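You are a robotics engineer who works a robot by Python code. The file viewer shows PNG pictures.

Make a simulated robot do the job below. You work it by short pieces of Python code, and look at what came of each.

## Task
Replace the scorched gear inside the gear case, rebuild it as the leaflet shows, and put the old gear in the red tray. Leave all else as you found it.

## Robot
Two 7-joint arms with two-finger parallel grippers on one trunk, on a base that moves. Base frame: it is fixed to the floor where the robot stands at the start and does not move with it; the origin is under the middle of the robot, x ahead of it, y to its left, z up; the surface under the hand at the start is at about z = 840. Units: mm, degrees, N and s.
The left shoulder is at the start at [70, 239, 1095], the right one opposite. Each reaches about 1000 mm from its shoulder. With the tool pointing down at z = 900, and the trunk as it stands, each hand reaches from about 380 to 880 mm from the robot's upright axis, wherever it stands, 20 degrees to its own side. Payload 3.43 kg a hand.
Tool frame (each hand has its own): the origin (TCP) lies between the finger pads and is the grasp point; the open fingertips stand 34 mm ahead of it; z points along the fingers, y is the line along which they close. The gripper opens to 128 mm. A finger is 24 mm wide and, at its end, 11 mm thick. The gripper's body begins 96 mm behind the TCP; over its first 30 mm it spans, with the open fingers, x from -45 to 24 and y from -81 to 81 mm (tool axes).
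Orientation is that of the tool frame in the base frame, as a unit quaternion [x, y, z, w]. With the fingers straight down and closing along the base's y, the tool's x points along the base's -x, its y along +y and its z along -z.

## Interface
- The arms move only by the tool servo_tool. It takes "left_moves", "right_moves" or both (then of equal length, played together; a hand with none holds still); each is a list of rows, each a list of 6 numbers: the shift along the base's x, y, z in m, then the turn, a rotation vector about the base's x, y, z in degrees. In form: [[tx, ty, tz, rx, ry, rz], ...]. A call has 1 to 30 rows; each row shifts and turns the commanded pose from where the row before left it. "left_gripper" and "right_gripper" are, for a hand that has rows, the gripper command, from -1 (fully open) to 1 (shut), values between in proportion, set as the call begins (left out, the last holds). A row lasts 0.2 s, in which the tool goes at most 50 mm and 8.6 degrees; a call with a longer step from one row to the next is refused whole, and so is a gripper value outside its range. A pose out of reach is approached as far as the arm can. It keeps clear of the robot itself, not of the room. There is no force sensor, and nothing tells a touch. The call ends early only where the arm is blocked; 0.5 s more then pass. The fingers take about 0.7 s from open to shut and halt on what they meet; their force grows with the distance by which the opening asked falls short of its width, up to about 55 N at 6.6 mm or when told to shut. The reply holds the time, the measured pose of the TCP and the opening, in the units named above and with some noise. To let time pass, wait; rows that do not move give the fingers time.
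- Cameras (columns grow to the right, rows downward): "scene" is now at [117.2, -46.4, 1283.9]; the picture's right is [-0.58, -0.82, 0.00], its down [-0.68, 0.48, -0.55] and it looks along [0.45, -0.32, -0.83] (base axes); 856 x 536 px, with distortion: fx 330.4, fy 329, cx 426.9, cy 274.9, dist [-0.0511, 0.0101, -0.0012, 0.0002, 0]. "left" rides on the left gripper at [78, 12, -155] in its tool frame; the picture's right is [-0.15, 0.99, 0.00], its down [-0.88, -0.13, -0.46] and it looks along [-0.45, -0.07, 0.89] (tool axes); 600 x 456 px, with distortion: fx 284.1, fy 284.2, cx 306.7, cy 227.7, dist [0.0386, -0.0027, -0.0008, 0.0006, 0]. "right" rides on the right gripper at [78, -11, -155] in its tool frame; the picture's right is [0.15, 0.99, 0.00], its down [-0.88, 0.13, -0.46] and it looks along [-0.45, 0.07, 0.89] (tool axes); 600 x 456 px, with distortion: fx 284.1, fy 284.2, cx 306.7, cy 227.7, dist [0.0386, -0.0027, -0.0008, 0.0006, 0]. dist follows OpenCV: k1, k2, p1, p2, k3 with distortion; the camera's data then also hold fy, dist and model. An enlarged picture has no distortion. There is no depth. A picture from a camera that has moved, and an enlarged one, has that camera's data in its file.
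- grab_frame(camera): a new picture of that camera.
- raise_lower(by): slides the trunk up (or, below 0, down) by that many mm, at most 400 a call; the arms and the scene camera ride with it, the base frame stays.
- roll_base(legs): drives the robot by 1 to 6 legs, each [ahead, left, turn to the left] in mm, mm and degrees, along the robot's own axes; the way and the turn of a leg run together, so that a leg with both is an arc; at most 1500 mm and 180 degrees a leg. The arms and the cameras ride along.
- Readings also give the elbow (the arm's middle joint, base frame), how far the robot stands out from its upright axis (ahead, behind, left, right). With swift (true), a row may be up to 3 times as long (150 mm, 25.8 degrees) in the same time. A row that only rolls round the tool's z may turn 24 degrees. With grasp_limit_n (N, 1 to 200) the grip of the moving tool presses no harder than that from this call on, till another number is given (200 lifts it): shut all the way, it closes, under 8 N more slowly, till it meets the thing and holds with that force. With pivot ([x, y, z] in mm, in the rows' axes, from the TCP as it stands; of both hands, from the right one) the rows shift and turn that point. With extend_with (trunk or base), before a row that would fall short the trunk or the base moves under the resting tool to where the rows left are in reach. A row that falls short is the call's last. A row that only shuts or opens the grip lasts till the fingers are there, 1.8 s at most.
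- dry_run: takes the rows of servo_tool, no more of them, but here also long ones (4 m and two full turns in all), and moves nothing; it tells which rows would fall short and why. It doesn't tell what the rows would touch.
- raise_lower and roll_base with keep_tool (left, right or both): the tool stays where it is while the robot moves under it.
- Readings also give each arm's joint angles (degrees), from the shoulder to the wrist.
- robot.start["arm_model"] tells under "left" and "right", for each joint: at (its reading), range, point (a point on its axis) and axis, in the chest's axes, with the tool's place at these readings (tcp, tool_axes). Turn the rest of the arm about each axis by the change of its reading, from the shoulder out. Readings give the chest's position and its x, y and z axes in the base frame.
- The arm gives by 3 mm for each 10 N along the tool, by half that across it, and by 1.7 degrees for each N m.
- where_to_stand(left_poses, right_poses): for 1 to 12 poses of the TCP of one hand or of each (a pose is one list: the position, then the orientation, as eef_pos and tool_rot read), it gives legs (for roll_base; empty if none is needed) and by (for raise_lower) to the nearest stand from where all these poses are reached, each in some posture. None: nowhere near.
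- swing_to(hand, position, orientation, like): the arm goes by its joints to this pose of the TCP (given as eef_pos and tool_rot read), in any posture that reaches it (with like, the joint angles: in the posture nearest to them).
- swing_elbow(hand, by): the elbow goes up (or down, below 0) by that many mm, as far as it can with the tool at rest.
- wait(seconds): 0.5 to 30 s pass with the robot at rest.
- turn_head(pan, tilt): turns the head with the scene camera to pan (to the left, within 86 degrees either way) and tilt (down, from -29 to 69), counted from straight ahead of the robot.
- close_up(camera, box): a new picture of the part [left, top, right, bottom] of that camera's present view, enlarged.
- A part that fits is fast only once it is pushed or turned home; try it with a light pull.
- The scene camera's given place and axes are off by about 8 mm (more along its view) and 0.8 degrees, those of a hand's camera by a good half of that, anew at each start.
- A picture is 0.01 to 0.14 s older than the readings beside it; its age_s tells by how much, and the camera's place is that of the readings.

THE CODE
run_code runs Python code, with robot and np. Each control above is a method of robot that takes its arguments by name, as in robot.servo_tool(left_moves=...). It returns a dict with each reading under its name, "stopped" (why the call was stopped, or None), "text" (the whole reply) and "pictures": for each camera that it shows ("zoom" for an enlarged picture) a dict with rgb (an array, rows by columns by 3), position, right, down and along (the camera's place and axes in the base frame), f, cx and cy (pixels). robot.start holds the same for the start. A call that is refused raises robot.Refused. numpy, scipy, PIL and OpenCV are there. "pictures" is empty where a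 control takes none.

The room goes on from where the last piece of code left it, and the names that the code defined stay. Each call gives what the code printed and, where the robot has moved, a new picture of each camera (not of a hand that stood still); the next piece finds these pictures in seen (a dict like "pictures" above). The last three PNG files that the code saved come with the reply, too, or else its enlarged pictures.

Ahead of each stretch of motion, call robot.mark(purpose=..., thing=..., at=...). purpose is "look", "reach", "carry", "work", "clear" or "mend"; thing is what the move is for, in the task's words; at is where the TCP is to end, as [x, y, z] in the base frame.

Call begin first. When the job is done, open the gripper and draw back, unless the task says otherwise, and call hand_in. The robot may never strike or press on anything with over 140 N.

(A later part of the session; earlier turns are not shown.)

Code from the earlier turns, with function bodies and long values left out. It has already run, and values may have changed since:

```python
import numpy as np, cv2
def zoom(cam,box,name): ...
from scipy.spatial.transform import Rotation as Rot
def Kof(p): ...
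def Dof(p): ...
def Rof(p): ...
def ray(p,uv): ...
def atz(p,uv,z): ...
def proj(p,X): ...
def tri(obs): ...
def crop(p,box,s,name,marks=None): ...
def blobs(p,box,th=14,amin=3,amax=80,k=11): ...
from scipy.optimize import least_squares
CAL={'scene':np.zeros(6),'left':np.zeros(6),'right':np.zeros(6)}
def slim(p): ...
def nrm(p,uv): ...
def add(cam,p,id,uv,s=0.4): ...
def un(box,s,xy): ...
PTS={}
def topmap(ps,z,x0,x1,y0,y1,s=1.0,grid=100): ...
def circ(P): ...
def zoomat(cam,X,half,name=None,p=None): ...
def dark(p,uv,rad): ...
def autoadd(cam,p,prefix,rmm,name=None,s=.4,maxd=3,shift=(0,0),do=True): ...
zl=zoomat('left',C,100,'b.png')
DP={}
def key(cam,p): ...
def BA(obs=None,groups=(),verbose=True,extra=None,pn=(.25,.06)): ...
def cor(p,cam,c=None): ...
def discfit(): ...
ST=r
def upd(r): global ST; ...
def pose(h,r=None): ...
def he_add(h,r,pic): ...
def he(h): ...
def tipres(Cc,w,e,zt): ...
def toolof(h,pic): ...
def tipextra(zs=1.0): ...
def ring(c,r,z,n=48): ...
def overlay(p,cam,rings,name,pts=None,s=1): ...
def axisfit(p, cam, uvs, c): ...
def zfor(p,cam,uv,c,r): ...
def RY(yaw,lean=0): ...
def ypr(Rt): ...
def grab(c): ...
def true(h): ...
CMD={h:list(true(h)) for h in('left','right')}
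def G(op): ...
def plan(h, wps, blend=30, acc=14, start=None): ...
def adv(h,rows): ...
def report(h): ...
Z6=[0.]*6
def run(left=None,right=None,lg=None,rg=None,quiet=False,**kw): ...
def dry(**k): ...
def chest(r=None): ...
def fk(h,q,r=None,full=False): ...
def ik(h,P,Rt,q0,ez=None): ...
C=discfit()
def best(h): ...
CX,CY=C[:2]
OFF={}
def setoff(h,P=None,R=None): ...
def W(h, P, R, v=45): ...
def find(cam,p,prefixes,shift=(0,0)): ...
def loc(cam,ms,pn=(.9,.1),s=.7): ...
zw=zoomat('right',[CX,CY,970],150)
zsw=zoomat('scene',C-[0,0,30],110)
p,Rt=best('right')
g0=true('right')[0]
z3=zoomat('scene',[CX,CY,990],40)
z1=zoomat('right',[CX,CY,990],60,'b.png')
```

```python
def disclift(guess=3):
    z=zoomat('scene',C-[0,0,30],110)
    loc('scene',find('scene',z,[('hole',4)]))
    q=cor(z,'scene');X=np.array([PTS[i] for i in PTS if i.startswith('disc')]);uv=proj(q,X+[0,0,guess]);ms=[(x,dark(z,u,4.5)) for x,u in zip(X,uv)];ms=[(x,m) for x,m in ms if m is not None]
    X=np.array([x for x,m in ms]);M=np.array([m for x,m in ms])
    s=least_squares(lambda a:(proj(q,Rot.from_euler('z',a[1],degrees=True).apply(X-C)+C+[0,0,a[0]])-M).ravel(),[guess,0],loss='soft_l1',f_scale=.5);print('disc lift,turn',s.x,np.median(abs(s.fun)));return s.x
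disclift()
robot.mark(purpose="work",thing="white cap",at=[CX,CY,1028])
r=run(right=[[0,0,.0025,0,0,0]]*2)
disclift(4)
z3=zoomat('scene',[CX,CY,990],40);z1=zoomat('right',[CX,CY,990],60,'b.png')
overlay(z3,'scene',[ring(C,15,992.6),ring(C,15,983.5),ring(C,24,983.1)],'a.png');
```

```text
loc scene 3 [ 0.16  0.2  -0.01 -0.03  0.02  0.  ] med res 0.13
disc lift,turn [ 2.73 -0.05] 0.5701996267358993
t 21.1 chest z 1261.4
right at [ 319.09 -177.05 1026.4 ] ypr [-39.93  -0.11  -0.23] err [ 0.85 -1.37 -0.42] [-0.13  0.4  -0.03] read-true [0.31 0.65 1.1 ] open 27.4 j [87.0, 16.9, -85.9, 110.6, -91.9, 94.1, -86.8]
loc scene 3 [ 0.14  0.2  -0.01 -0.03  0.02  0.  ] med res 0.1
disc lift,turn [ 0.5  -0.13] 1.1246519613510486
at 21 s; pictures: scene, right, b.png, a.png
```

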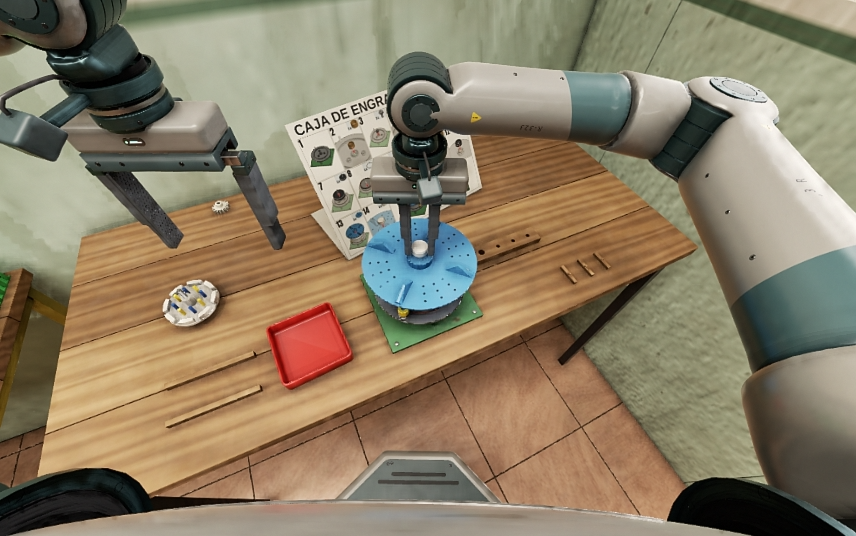

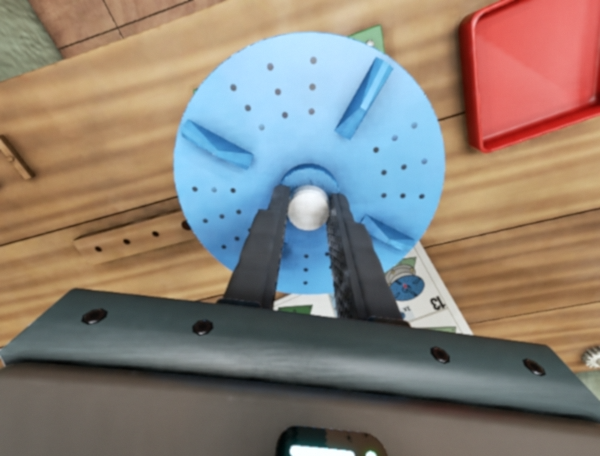

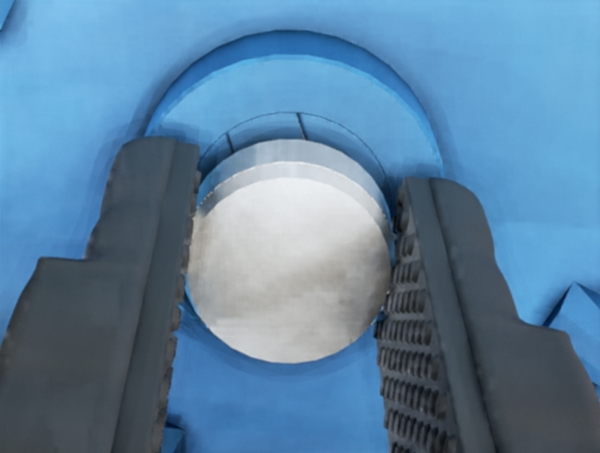

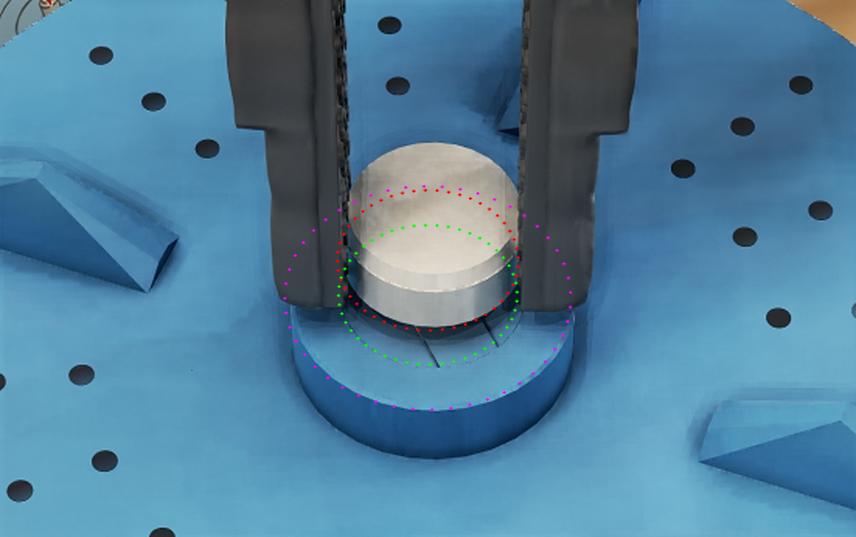

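```python
AA=np.array([np.cos(np.radians(-14.8)),np.sin(np.radians(-14.8))]);BB=np.array([AA[1],-AA[0]])
def spot(a,b): return C[:2]+a*AA+b*BB
GRIP={'cap':dict(tcp=np.array([318.94,-175.34,1019.23]),yaw=-40)}
OFF['right']=(np.array([.7,.2,.5]),Rot.from_rotvec([0,.35,-.1],degrees=True))
sx,sy=spot(-25,260);SP={'cap':np.array([sx,sy])}
rr=plan('right',[W('right',[CX,CY,1062],RY(-40),20),W('right',[sx+15,sy+40,1040],RY(-40)),W('right',[sx,sy,950],RY(-40)),W('right',[sx,sy,884],RY(-40),25)],blend=[15,50,30])
if dry(right=rr):
    robot.mark(purpose="carry",thing="white cap",at=[sx,sy,875])
    r=run(right=rr)
    z3=zoomat('scene',[CX,CY,985],30,'a.png');z4=zoomat('scene',[sx,sy,850],50,'b.png');z1=zoomat('right',[sx,sy,850],80,'c.png')
```

```text
every row is in reach
t 24.4 chest z 1266.1
right at [ 228.45 -421.85  883.81] ypr [-40.06  -0.23  -0.05] err [ 0.44 -1.01  0.31] [-0.19  0.21 -0.16] read-true [-1.15  1.65 -1.41] open 27.4 j [73.6, 43.3, -88.7, 101.5, -104.2, 82.5, -121.3]
at 24 s; pictures: scene, right, a.png, b.png, c.png
```

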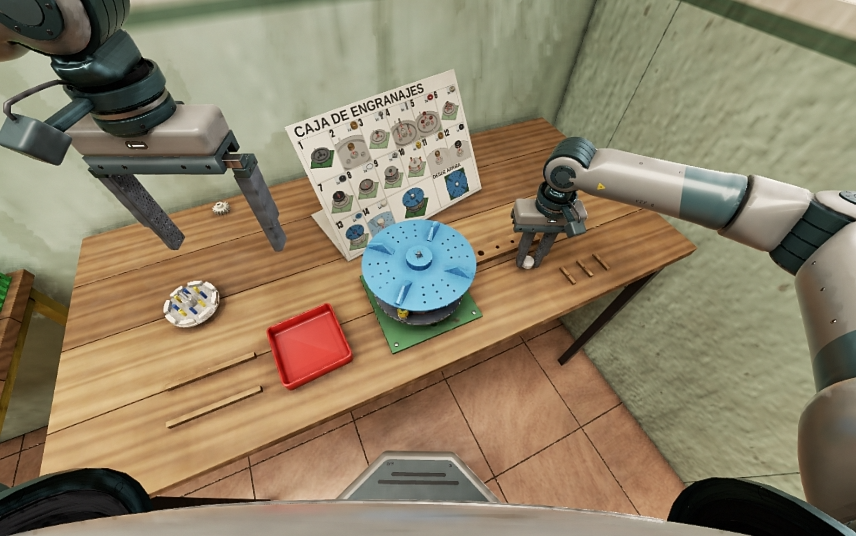

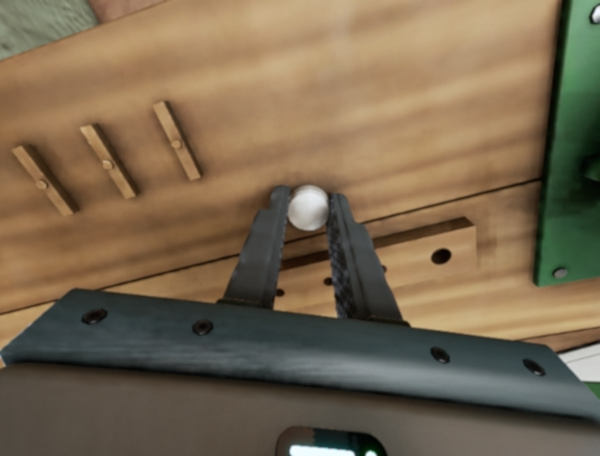

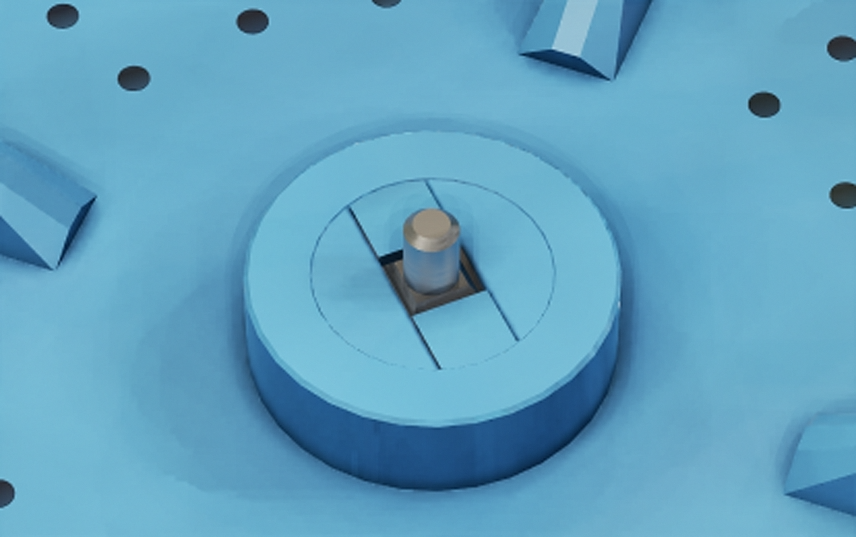

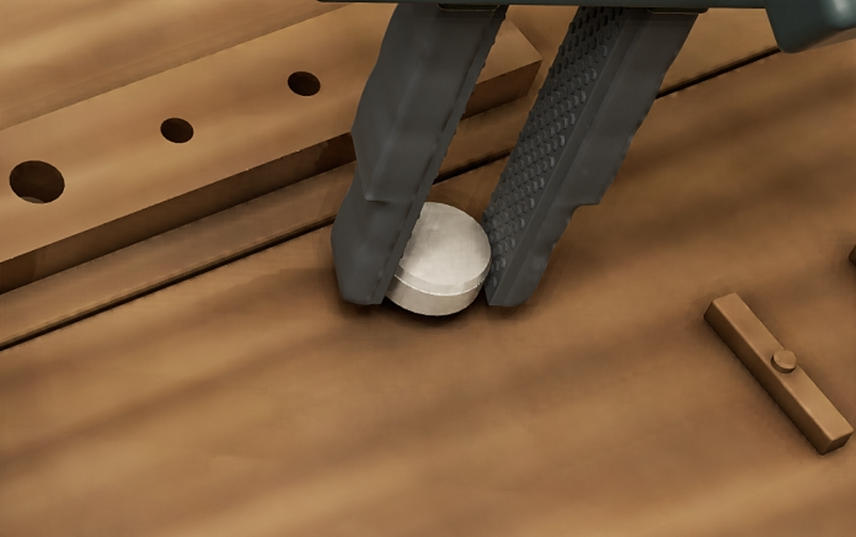

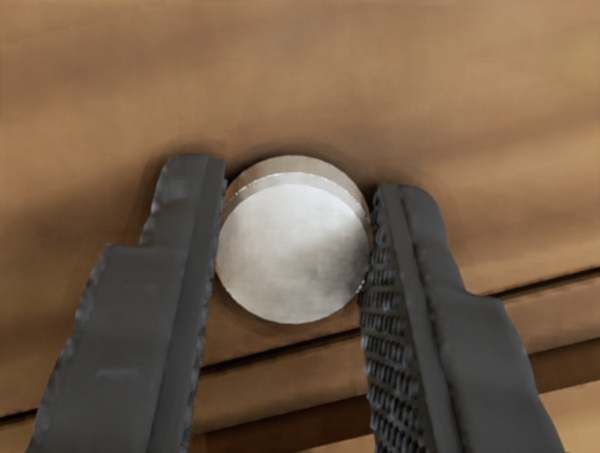

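```python
ZSQ=z3
zw=zoomat('right',spot(20,170).tolist()+[850],200);zsw=zoomat('scene',C-[0,0,30],110)
loc('right',find('right',zw,[('hole0',6)])+find('right',zw,[('hole2',3)]));loc('scene',find('scene',zsw,[('hole',4)]))
for z in [836,838,840,842]:
    a=[(atz(cor(z4,'scene'),u,z)[:2]-C[:2])@AA for u in[(5,345),(300,233),(740,67)]];b=[(atz(cor(z1,'right'),u,z)[:2]-C[:2])@AA for u in[(250,358),(550,285)]];print(z,np.round(a,1),np.round(b,1))
print(best('right')[0])
print('tip',atz(cor(ZSQ,'scene'),(431,222),993),atz(cor(ZSQ,'scene'),(431,222),995))
sq=np.array([atz(cor(ZSQ,'scene'),u,983.1) for u in[(379,259),(451,237),(486,290),(413,316)]]);print(sq,sq.mean(0),[np.degrees(np.arctan2(*(sq[(i+1)%4]-sq[i])[1::-1])).round(1) for i in range(4)],[np.linalg.norm(sq[(i+1)%4]-sq[i]).round(1) for i in range(4)])
```

```text
loc right 2 [ 0.2  -1.26 -1.8   0.04  0.03 -0.02] med res 1.38
loc scene 3 [ 0.14  0.21 -0.01 -0.03  0.02  0.  ] med res 0.12
836 [6.8 6.2 4.9] [6.5 7.2]
838 [5.7 5.1 3.8] [5.4 6.1]
840 [4.5 4.  2.7] [4.3 5.1]
842 [3.4 2.8 1.5] [3.2 4. ]
[ 226.86 -420.53  884.77]
tip [ 319.02 -176.43  993.  ] [ 317.75 -175.4   995.  ]
[[ 324.76 -172.56  983.1 ]
 [ 321.78 -181.94  983.1 ]
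 [ 312.32 -179.93  983.1 ]
 [ 314.89 -170.14  983.1 ]] [ 318.43 -176.14  983.1 ] [np.float64(-107.6), np.float64(168.0), np.float64(75.3), np.float64(-13.8)] [np.float64(9.8), np.float64(9.7), np.float64(10.1), np.float64(10.2)]
at 24 s; pictures: 149_zoom.png, 151_zoom.png
```

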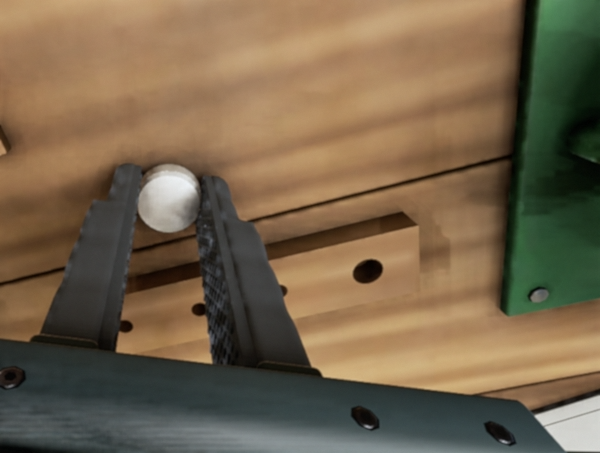

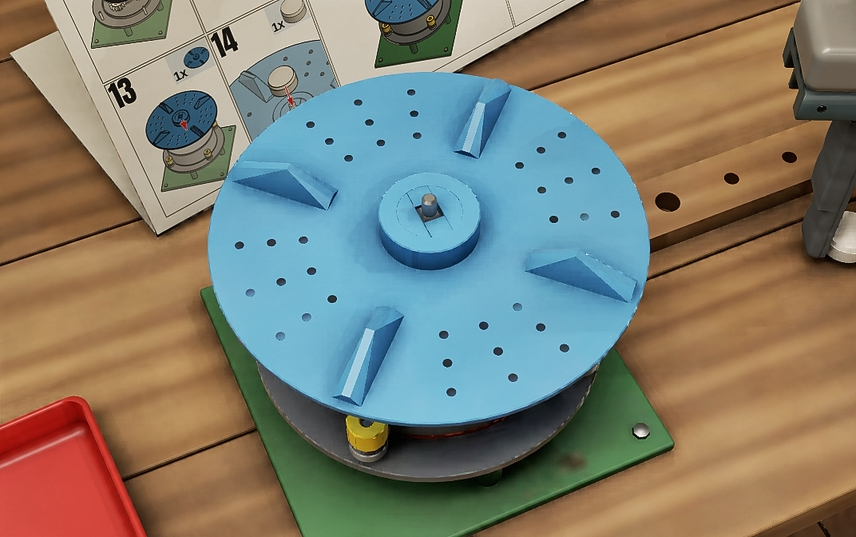

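```python
def zbelow(q,top,uv):
    o,d=ray(q,uv);t=((top-o)[:2]@d[:2])/(d[:2]@d[:2]);return o[2]+t*d[2]
zb=PTS['hole1'][2];print(zb,zbelow(cor(z4,'scene'),atz(cor(z4,'scene'),(541,62),zb),(527,97)),zbelow(cor(zw,'right'),atz(cor(zw,'right'),(420,224),zb),(404,211)))
robot.mark(purpose="carry",thing="white cap",at=[sx,sy,875])
r=run(right=[[0,0,-.004,0,0,0],[0,0,-.003,0,0,0],[0,0,-.002,0,0,0]])
z4=zoomat('scene',[sx,sy,850],40,'b.png');z1=zoomat('right',[sx,sy,850],80,'c.png')
```

```text
856.8366478105035 841.9359376544836 841.7850452581924
t 25.4 chest z 1266.1
right at [ 227.69 -419.42  875.98] ypr [-39.99  -0.06  -0.03] err [-0.33  1.42  1.48] [-0.06  0.32 -0.09] read-true [ 0.01 -0.28  0.32] open 27.4 j [73.0, 43.0, -88.9, 101.0, -104.7, 81.9, -121.5]
at 25 s; pictures: scene, right, b.png, c.png
```

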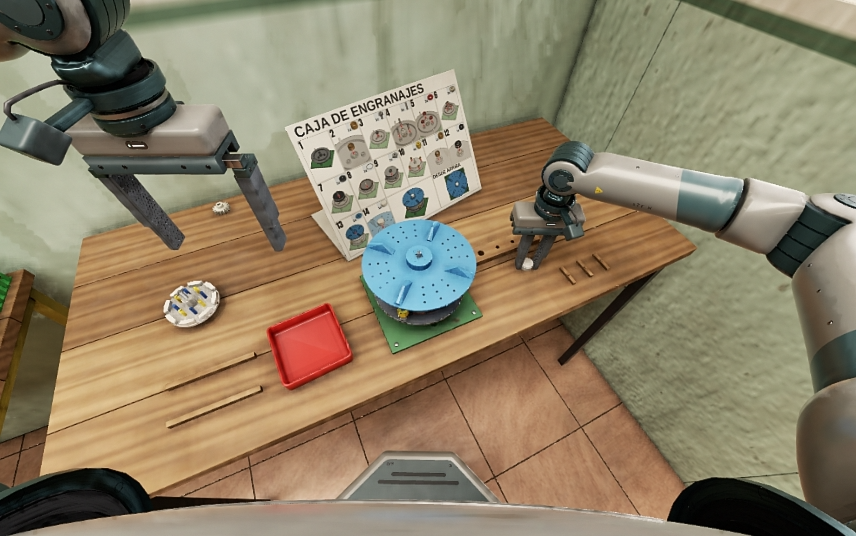

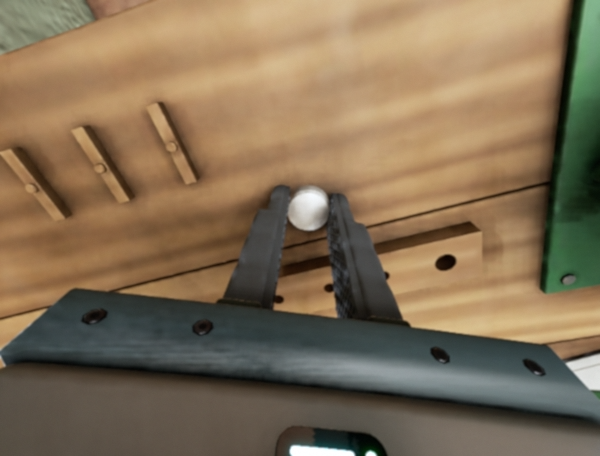

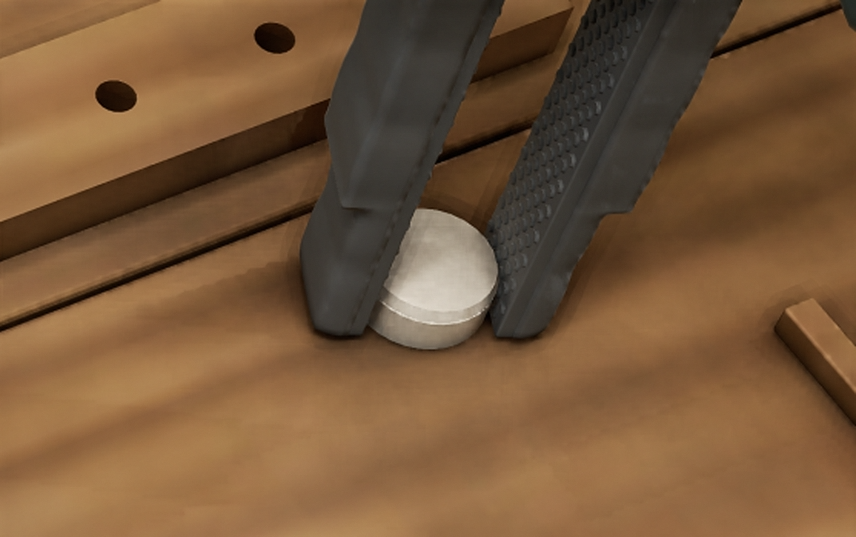

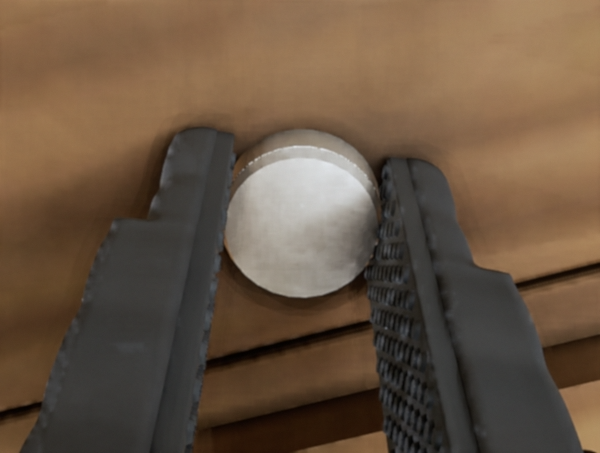

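```python
ZT=841.3
PLACED={'cap':(CMD['right'][0].copy(),CMD['right'][1])}
robot.mark(purpose="clear",thing="white cap",at=[sx,sy,960])
r=run(right=[Z6],rg=42,quiet=True)
OFF['left']=(np.array([1.5,3.5,-1]),Rot.from_rotvec([.1,.2,.1],degrees=True))
rr=plan('right',[(CMD['right'][0]+[0,0,90],None)])
ll=plan('left',[W('left',[CX+8,CY+25,1085],RY(-15)),W('left',[CX,CY,1040],RY(-15),25)],blend=30)
if dry(left=ll):
    robot.mark(purpose="reach",thing="blue disc",at=[CX,CY,1005])
    r=run(left=ll,right=rr,lg=62)
    z1=zoomat('left',[CX,CY,975],140,'a.png');z4=zoomat('scene',[sx,sy,850],40,'b.png')
```

```text
every row is in reach
t 29.8 chest z 1264.5
left at [ 317.37 -177.71 1040.15] ypr [-15.3   -0.16  -0.18] err [-0.44  1.45 -0.85] [-0.11  0.09 -0.2 ] read-true [ 1.43  1.01 -0.95] open 62.1 j [98.3, 18.0, -98.0, 111.7, -85.1, 81.9, -62.1]
right at [ 229.12 -421.15  964.96] ypr [-39.89  -0.11   0.52] err [ 1.1  -0.31  0.46] [ 0.33 -0.07  0.02] read-true [-0.22  0.55 -1.36] open 41.5 j [80.6, 44.4, -86.3, 104.8, -97.4, 88.4, -120.2]
at 30 s; pictures: scene, right, left, a.png, b.png
```

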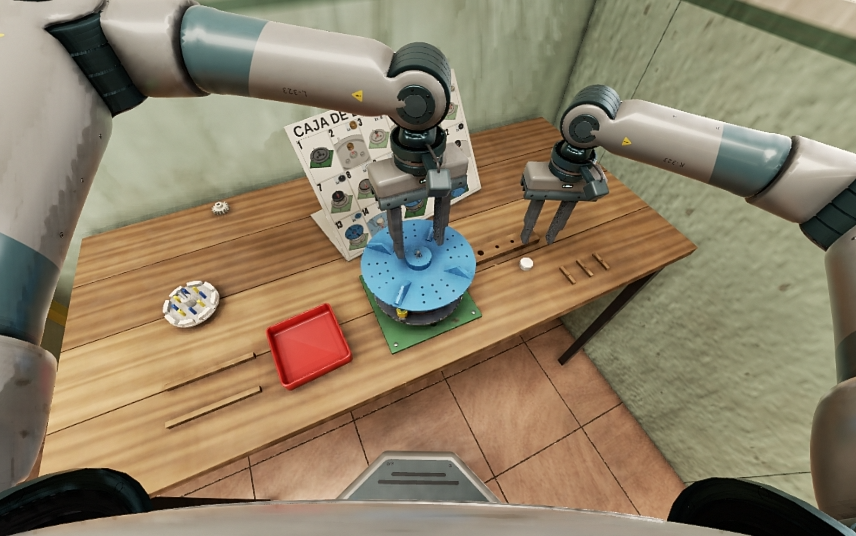

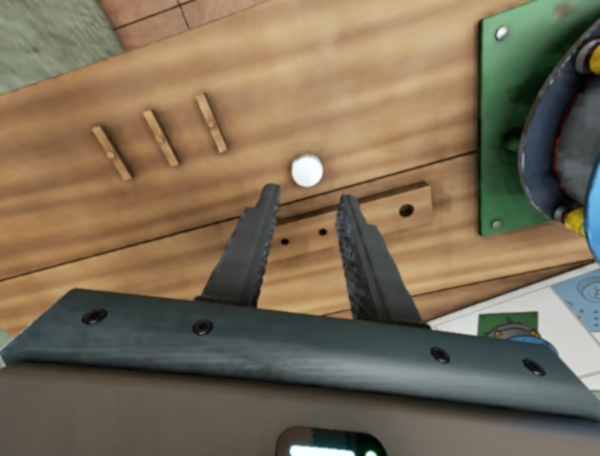

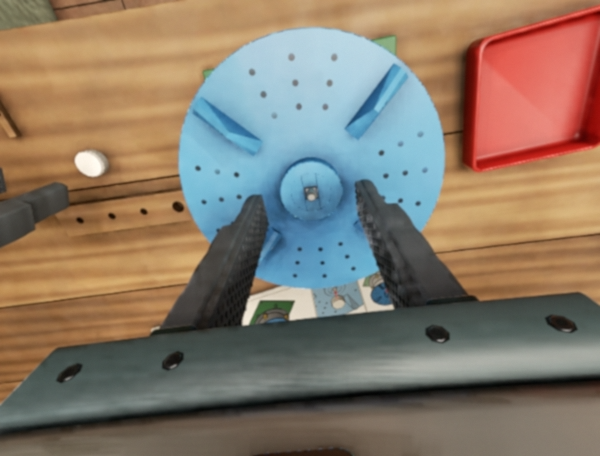

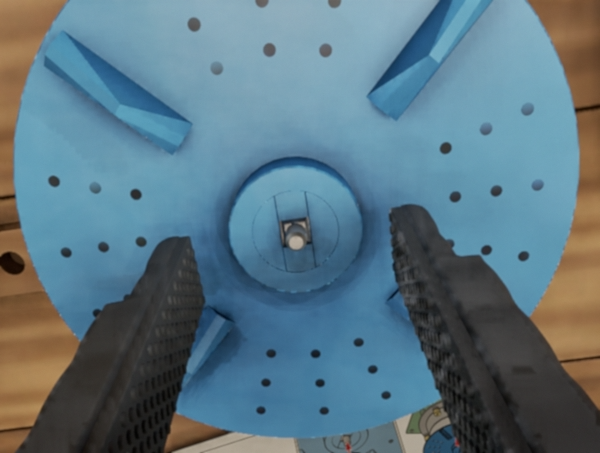

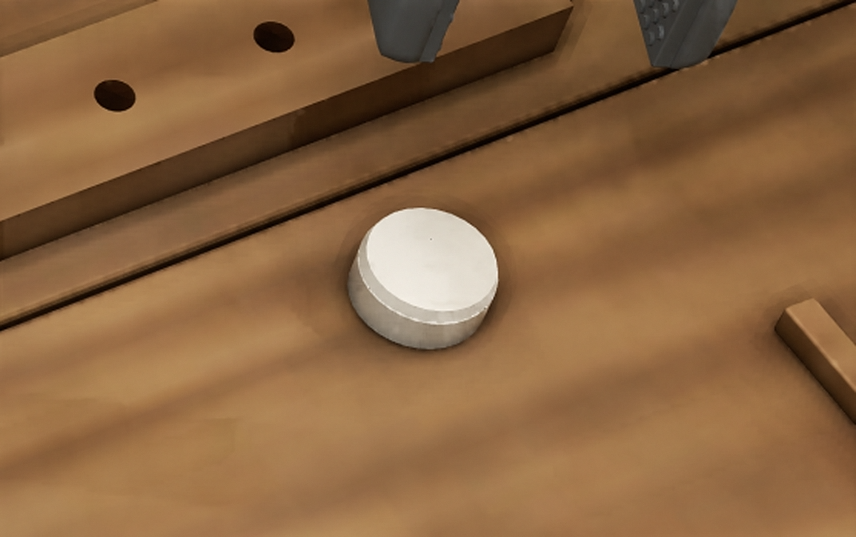

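```python
loc('left',find('left',z1,[('disc',2)],shift=(0,0)),pn=(1.2,.12))
p,Rt=best('left');print(p,ypr(Rt));setoff('left')
robot.mark(purpose="reach",thing="blue disc",at=[CX,CY,1005])
r=run(left=plan('left',[W('left',[CX,CY,1005.5],RY(-15),14)]))
z1=zoomat('left',[CX,CY,975],160,'a.png');loc('left',find('left',z1,[('disc',2)]),pn=(1.2,.12));p,Rt=best('left');print(p,ypr(Rt))
z3=zoomat('scene',[CX,CY,980],45,'b.png')
```

```text
loc left 28 [ 1.91  0.07  0.32  0.02  0.05 -0.17] med res 0.16
[ 318.33 -175.88 1039.86] [-15.13  -0.13  -0.21]
off left [ 0.53  3.27 -1.14] [-0.14  0.13 -0.03]
t 30.8 chest z 1264.5
left at [ 318.66 -176.73 1006.06] ypr [-14.99  -0.25   0.37] err [-0.12  2.2  -0.57] [ 0.16 -0.2  -0.01] read-true [-0.86  0.23 -1.76] open 62.1 j [95.4, 17.4, -100.1, 111.4, -88.5, 80.6, -61.1]
loc left 27 [ 0.29 -1.2   0.01  0.03  0.08 -0.28] med res 0.11
[ 317.84 -175.77 1005.47] [-14.7   -0.21   0.32]
at 31 s; pictures: scene, left, a.png, b.png
```

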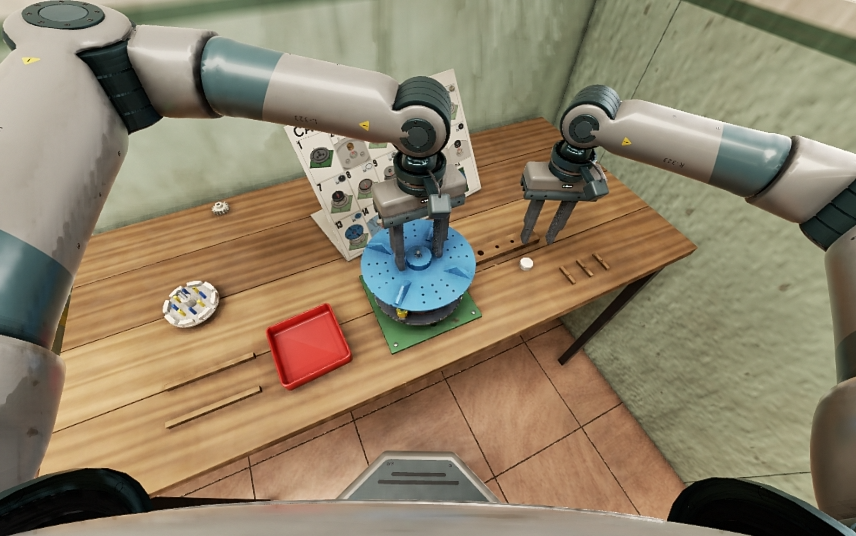

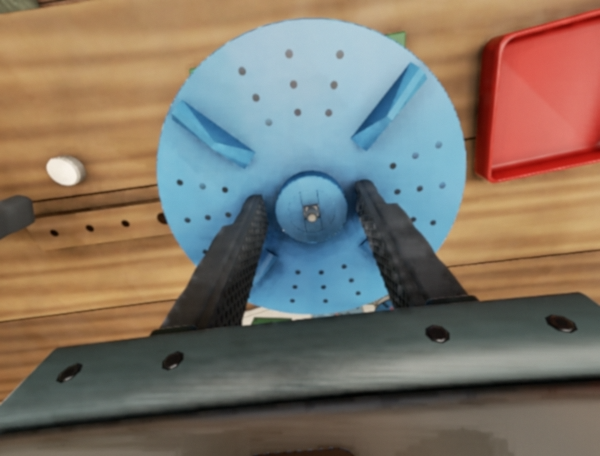

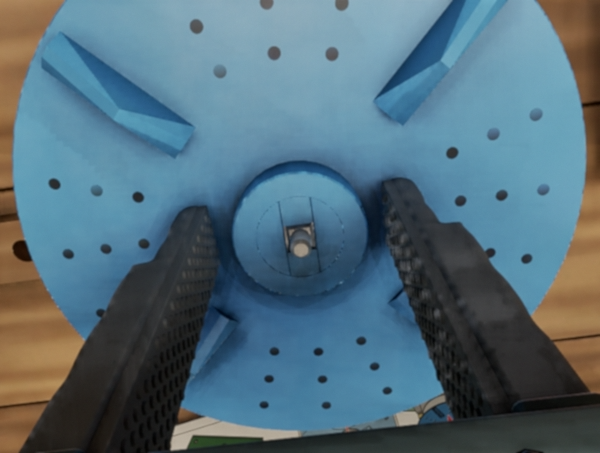

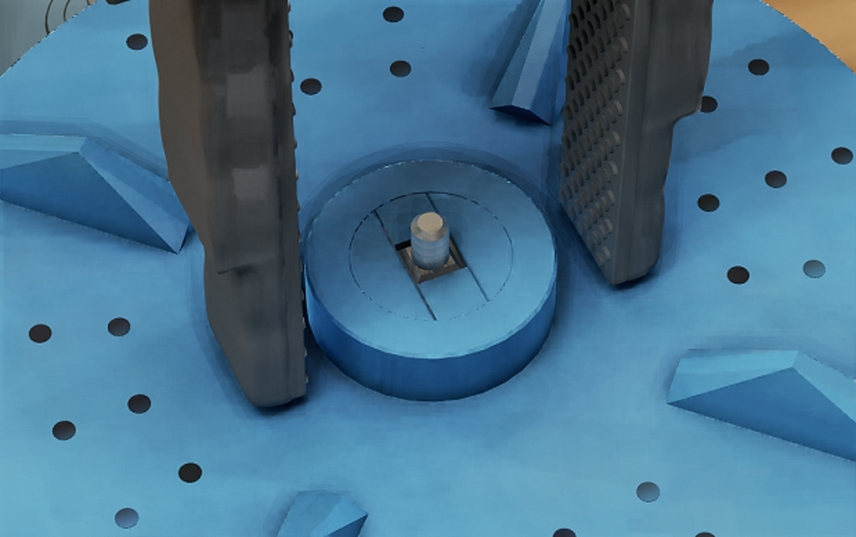

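```python
robot.mark(purpose="work",thing="blue disc",at=[CX,CY,1016])
r=run(left=[[.001,0,0,0,0,0],Z6,Z6],lg=0)
z1=zoomat('left',[CX,CY,975],160);loc('left',find('left',z1,[('disc',2)]),pn=(1.2,.12));p,Rt=best('left');print(p,ypr(Rt))
GRIP['disc']=dict(tcp=p,R=Rt,cmd=(CMD['left'][0].copy(),CMD['left'][1]),img=z1)
r=run(left=[[0,0,.002,0,0,0],[0,0,.003,0,0,0],[0,0,.003,0,0,0],[0,0,.002,0,0,0]])
z3=zoomat('scene',[CX,CY,985],45,'b.png');z1=zoomat('left',[CX,CY,990],60,'a.png')
```

```text
t 31.7 chest z 1264.5
left at [ 318.21 -176.03 1007.21] ypr [-14.89  -0.13   0.37] err [-1.56  2.89  0.57] [ 0.19 -0.09  0.08] read-true [ 0.79 -0.27 -2.31] open 47.2 j [95.3, 17.5, -100.0, 111.1, -88.3, 80.7, -61.5]
loc left 29 [ 0.63 -0.76  1.2   0.03 -0.02 -0.16] med res 0.13
[ 318.26 -175.43 1005.76] [-14.76  -0.09   0.28]
t 32.9 chest z 1264.5
left at [ 319.22 -176.73 1017.34] ypr [-15.01  -0.01   0.36] err [-0.56  2.19  0.7 ] [ 0.21  0.03 -0.04] read-true [-0.72 -1.17 -2.34] open 47.2 j [96.1, 17.6, -99.3, 111.2, -87.3, 81.3, -61.7]
at 33 s; pictures: scene, left, b.png, a.png
```

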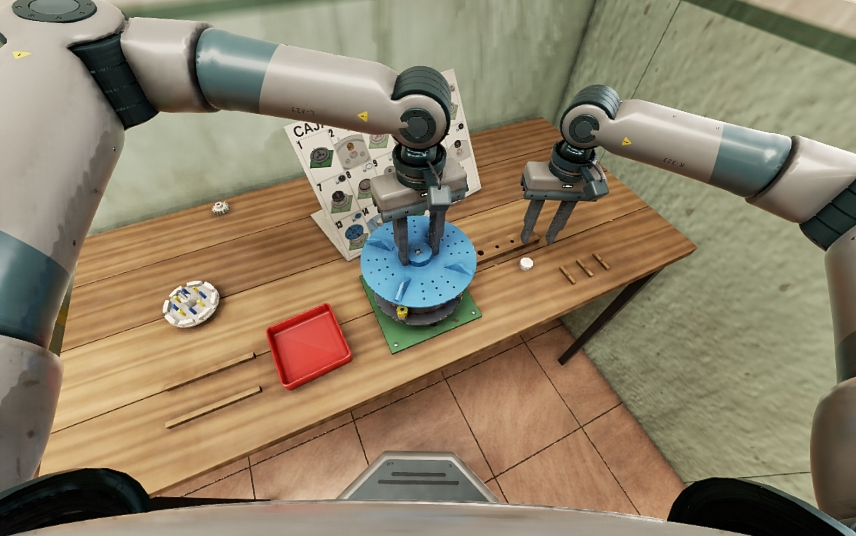

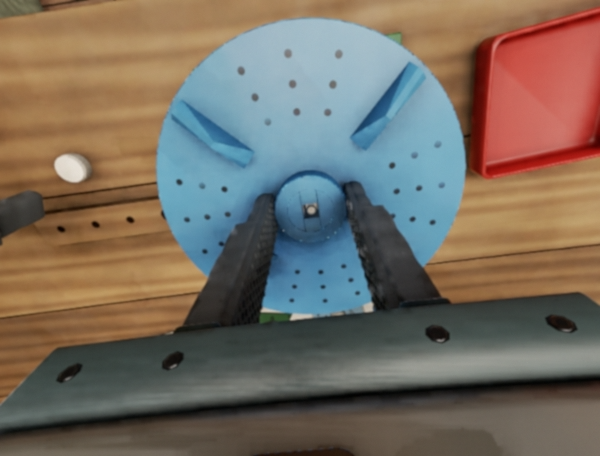

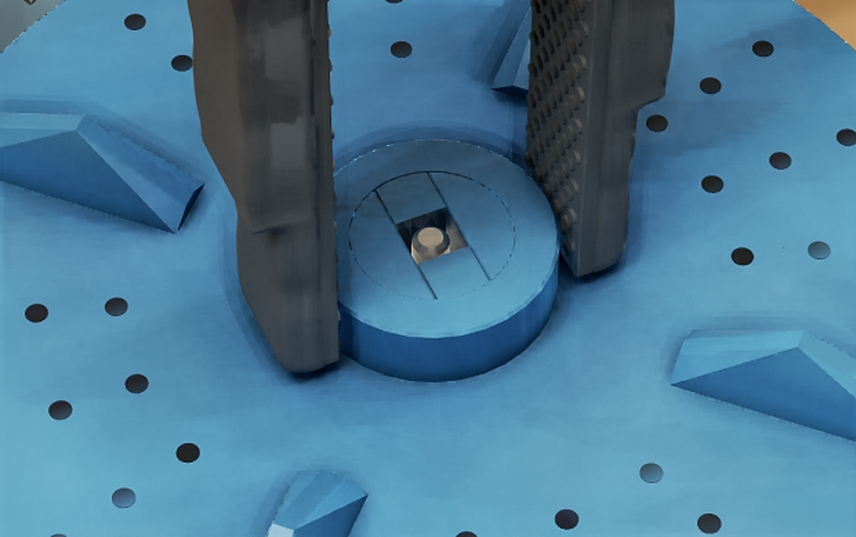

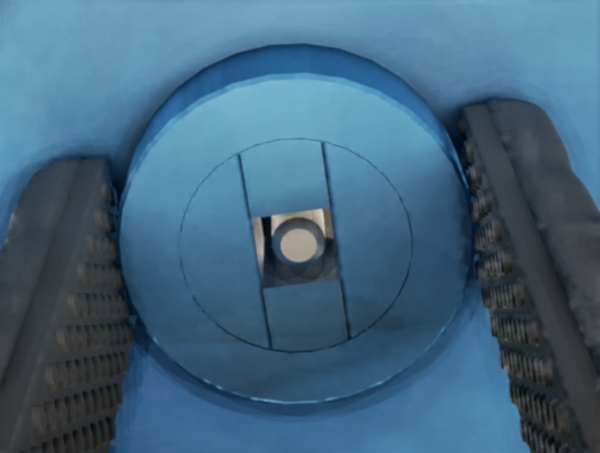

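```python
OFF['left']=(np.array([-.5,3.,-.6]),Rot.from_rotvec([.1,0,.05],degrees=True))
SP['disc']=np.array([612,25.])
dx,dy=SP['disc']
ll=plan('left',[(CMD['left'][0]+[0,0,55],None,20),W('left',[450,5,1065],RY(-15)),W('left',[dx,dy,1000],RY(-15)),W('left',[dx,dy,915],RY(-15),30)],blend=[12,70,35])
if dry(left=ll):
    robot.mark(purpose="carry",thing="blue disc",at=[dx,dy,882])
    r=run(left=ll)
    z3=zoomat('scene',[CX,CY,925],75,'a.png');z4=zoomat('scene',[CX,CY,968],30,'b.png');z1=zoomat('right',[CX,CY,920],100,'c.png')
```

```text
every row is in reach
t 37.5 chest z 1268.9
left at [612.09  23.51 915.09] ypr [-14.99  -0.08   0.15] err [-0.41  1.51 -0.51] [ 0.23 -0.12  0.06] read-true [-1.19  0.99 -0.39] open 47.2 j [87.0, 53.1, -103.7, 99.8, -94.9, 74.4, -107.1]
at 38 s; pictures: scene, left, a.png, b.png, c.png
```

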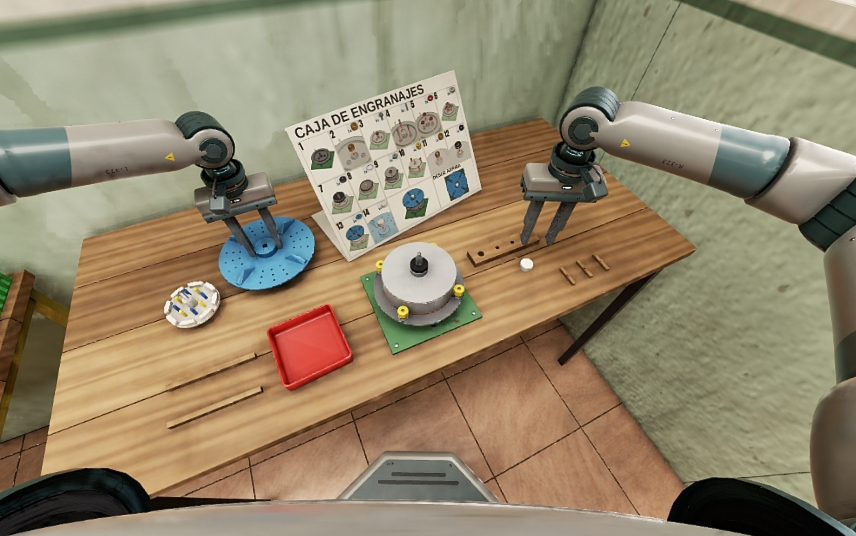

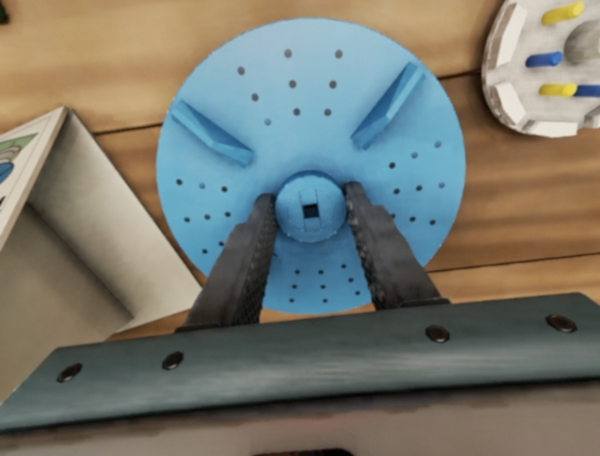

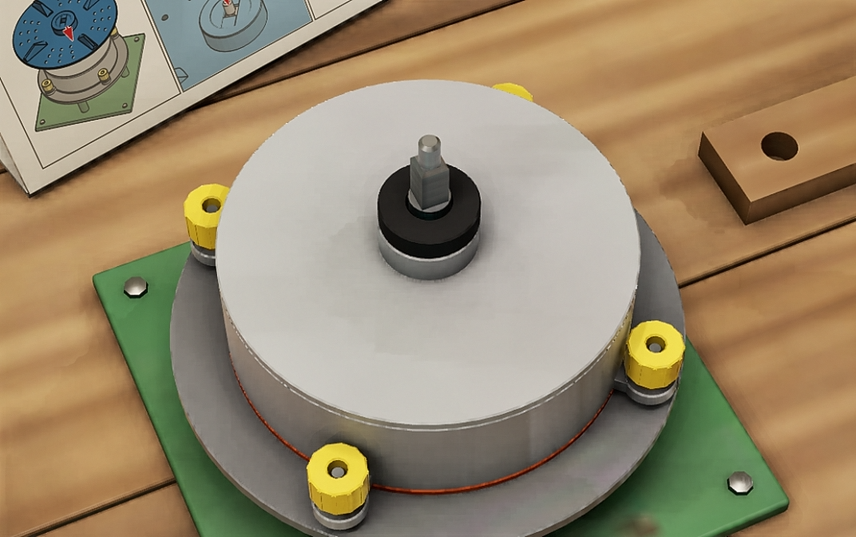

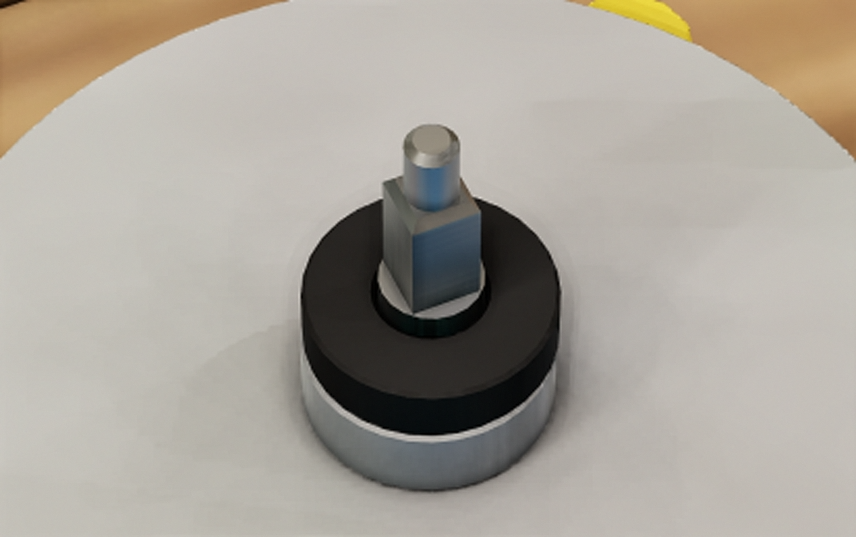

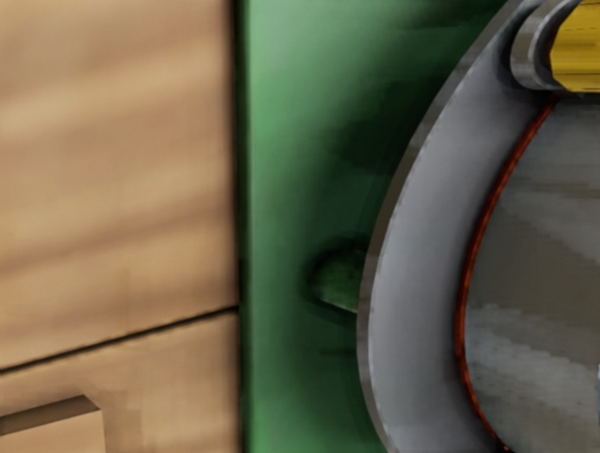

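```python
ZH=z3;ZH2=z4
add('scene',ZH,'boltD',(135,287),1);add('left',zl,'boltD',(520,162),1);add('scene',ZH,'boltB',(740,483),1)
PTS['boltD']=tri([(cor(ZH,'scene'),(135,287)),(cor(zl,'left'),(520,162))])[0];print(PTS['boltD'],(PTS['boltD']+PTS['boltB'])/2,(PTS['boltA']+PTS['boltC'])/2)
loc('scene',[(ZH,'hole0',dark(ZH,(779,146),16)),(ZH,'boltB',np.array([740,483.]))]+find('scene',zoomat('scene',C-[0,0,30],130),[('hole',4)]))
def circfit(p,cam,uvs,c=None,z=None,r=None,x0=None):
    # level circle through picked pixels; any of centre, z, r may be fixed
    q=cor(p,cam);rays=[ray(q,u) for u in uvs]
    def un_(x):
        x=list(x);cc=np.array(c[:2]) if c is not None else np.array([x.pop(0),x.pop(0)]);zz=z if z is not None else x.pop(0);rr=r if r is not None else x.pop(0);return cc,zz,rr
    def f(x):
        cc,zz,rr=un_(x);return [np.linalg.norm((o+d*(zz-o[2])/d[2])[:2]-cc)-rr for o,d in rays]
    z0=z if z is not None else (x0 or 950);Pm=np.array([(o+d*(z0-o[2])/d[2])[:2] for o,d in rays]);m=Pm.mean(0)
    s=least_squares(f,([] if c is not None else list(m))+([] if z is not None else [z0])+([] if r is not None else [np.linalg.norm(Pm-m,axis=1).mean()]))
    cc,zz,rr=un_(s.x);print('c',cc,'z %.2f r %.2f res %.2f'%(zz,rr,abs(s.fun).max()));return cc,zz,rr
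Cs=np.array([318.6,-176.1])
print('seal top');circfit(ZH2,'scene',[(301,293),(560,293),(431,396),(340,366),(522,366),(345,217),(515,215)],c=Cs,x0=962)
print('shoulder');circfit(ZH2,'scene',[(378,275),(485,275),(431,319),(395,307),(468,307)],c=Cs,x0=965)
print('tip');circfit(ZH2,'scene',[(412,139),(451,139),(431,124),(431,154)],c=Cs,x0=994)
print('housing top');circfit(ZH,'scene',[(217,255),(639,255),(430,80),(430,426),(290,385),(572,382)],c=C,x0=945)
print('flange');circfit(ZH,'scene',[(171,340),(686,335),(230,470),(650,440),(300,520)],c=C,x0=895)
print([zfor(ZH2,'scene',u,Cs,16.5) for u in[(431,436),(431,441),(431,490)]],zfor(ZH,'scene',(430,489),C,69),zfor(ZH,'scene',(430,494),C,69))
print('square',zfor(ZH2,'scene',(414,313),Cs,6.6),zfor(ZH2,'scene',(414,232),Cs,6.6))
```

```text
[ 424.89 -114.26  850.87] [ 319.53 -175.3   850.09] [ 319.4  -175.48  849.39]
loc scene 6 [ 0.16  0.1   0.35 -0.04  0.01  0.07] med res 0.4
seal top
c [ 318.6 -176.1] z 962.32 r 16.81 res 0.17
shoulder
c [ 318.6 -176.1] z 965.69 r 6.93 res 0.05
tip
c [ 318.6 -176.1] z 993.86 r 2.42 res 0.08
housing top
c [ 319.3  -175.65] z 939.26 r 71.43 res 0.84
flange
c [ 319.3  -175.65] z 894.86 r 91.45 res 0.48
[np.float64(953.0510414480752), np.float64(951.9271963492548), np.float64(940.7315009414172)] 893.2354628905398 889.7102120580302
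square 965.948714031619 982.9810702677458
at 38 s; pictures: 203_zoom.png
```

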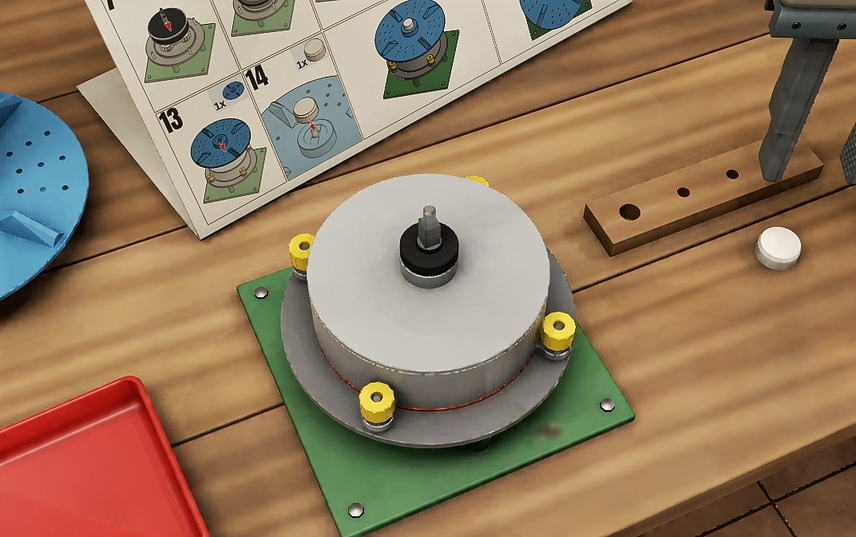

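```python
robot.mark(purpose="carry",thing="blue disc",at=[dx,dy,881])
r=run(left=plan('left',[(CMD['left'][0]+[0,0,-28],None,14),(CMD['left'][0]+[0,0,-34.5],None,4)],blend=2))
z4=zoomat('scene',[dx,dy,850],70,'b.png')
```

```text
t 38.7 chest z 1269.0
left at [611.68  25.67 882.71] ypr [-15.04  -0.08   0.05] err [-0.82  3.67  1.61] [ 0.13 -0.09  0.01] read-true [ 0.92 -2.17 -2.21] open 47.2 j [83.8, 52.2, -104.2, 98.0, -97.0, 71.6, -107.2]
at 39 s; pictures: scene, left, b.png
```

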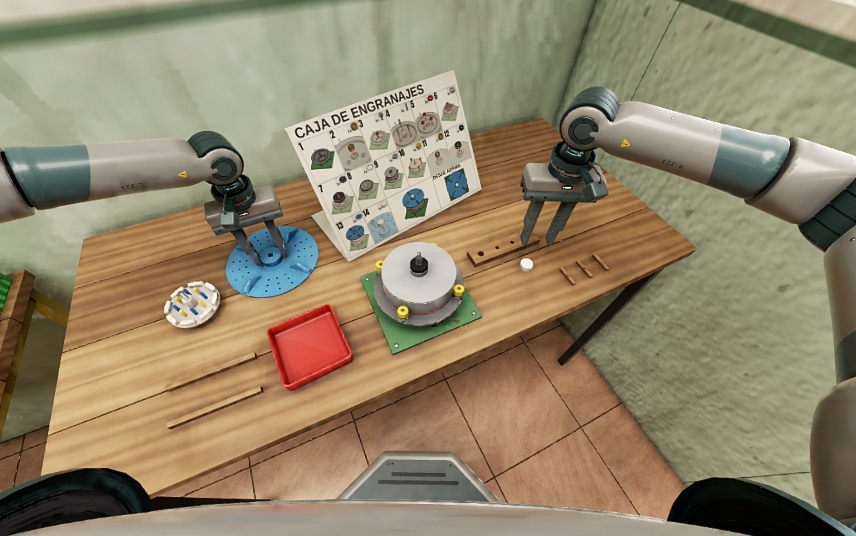

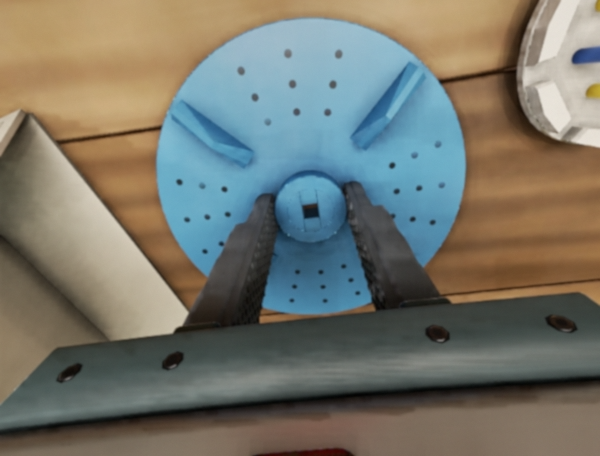

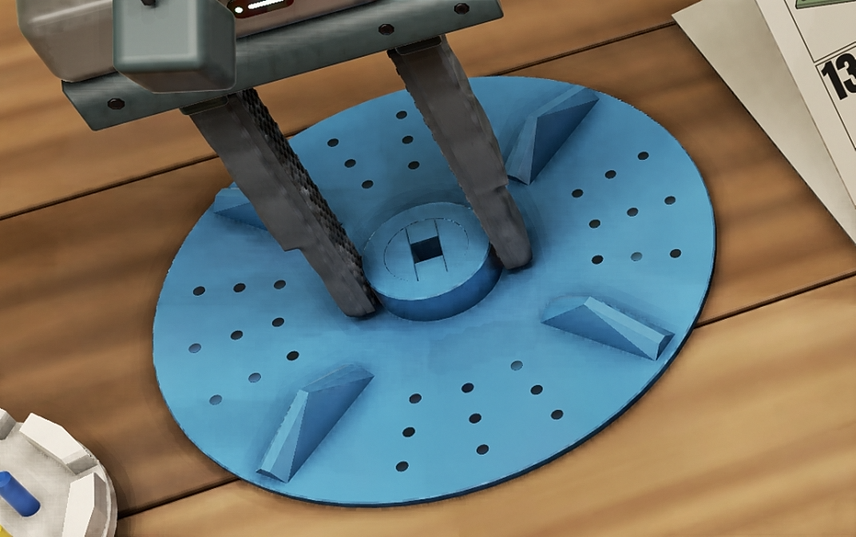

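```python
PLACED['disc']=(CMD['left'][0].copy(),CMD['left'][1])
robot.mark(purpose="clear",thing="blue disc",at=[dx,dy,1000])
r=run(left=[Z6],lg=60,quiet=True)
OFF['right']=(np.array([.7,.3,1.]),Rot.from_rotvec([0,.35,-.1],degrees=True))
ll=plan('left',[(CMD['left'][0]+[0,0,60],None),(CMD['left'][0]+[-60,10,170],None)])
rr=plan('right',[W('right',[240,-390,1045],RY(-40)),W('right',[Cs[0],Cs[1],1062],RY(-40)),W('right',[Cs[0],Cs[1],1003],RY(-40),20)],blend=[40,22])
if dry(right=rr):
    robot.mark(purpose="reach",thing="black seal ring",at=[Cs[0],Cs[1],989])
    r=run(left=ll,right=rr,rg=48)
    z1=zoomat('right',[CX,CY,945],170,'a.png');z3=zoomat('scene',[CX,CY,968],40,'b.png');z2=zoomat('right',[CX,CY,962],55)
    overlay(z2,'right',[ring(Cs,16.8,962.3),ring(Cs,2.4,993.9)],'c.png');
```

```text
every row is in reach
t 42.9 chest z 1270.5
left at [ 552.17   35.74 1050.66] ypr [-14.96   0.1    0.06] err [-0.33  3.74 -0.44] [0.18 0.08 0.09] read-true [ 0.53  0.66 -2.36] open 60.3 j [98.8, 56.6, -98.8, 113.9, -86.4, 86.7, -97.8]
right at [ 317.86 -176.85 1003.76] ypr [-39.99  -0.04   0.03] err [-0.04 -0.45  1.76] [ 0.    0.3  -0.09] read-true [-0.66  1.15 -0.96] open 47.4 j [83.8, 17.3, -87.2, 110.9, -95.6, 92.8, -87.1]
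at 43 s; pictures: scene, right, left, a.png, b.png, c.png
```

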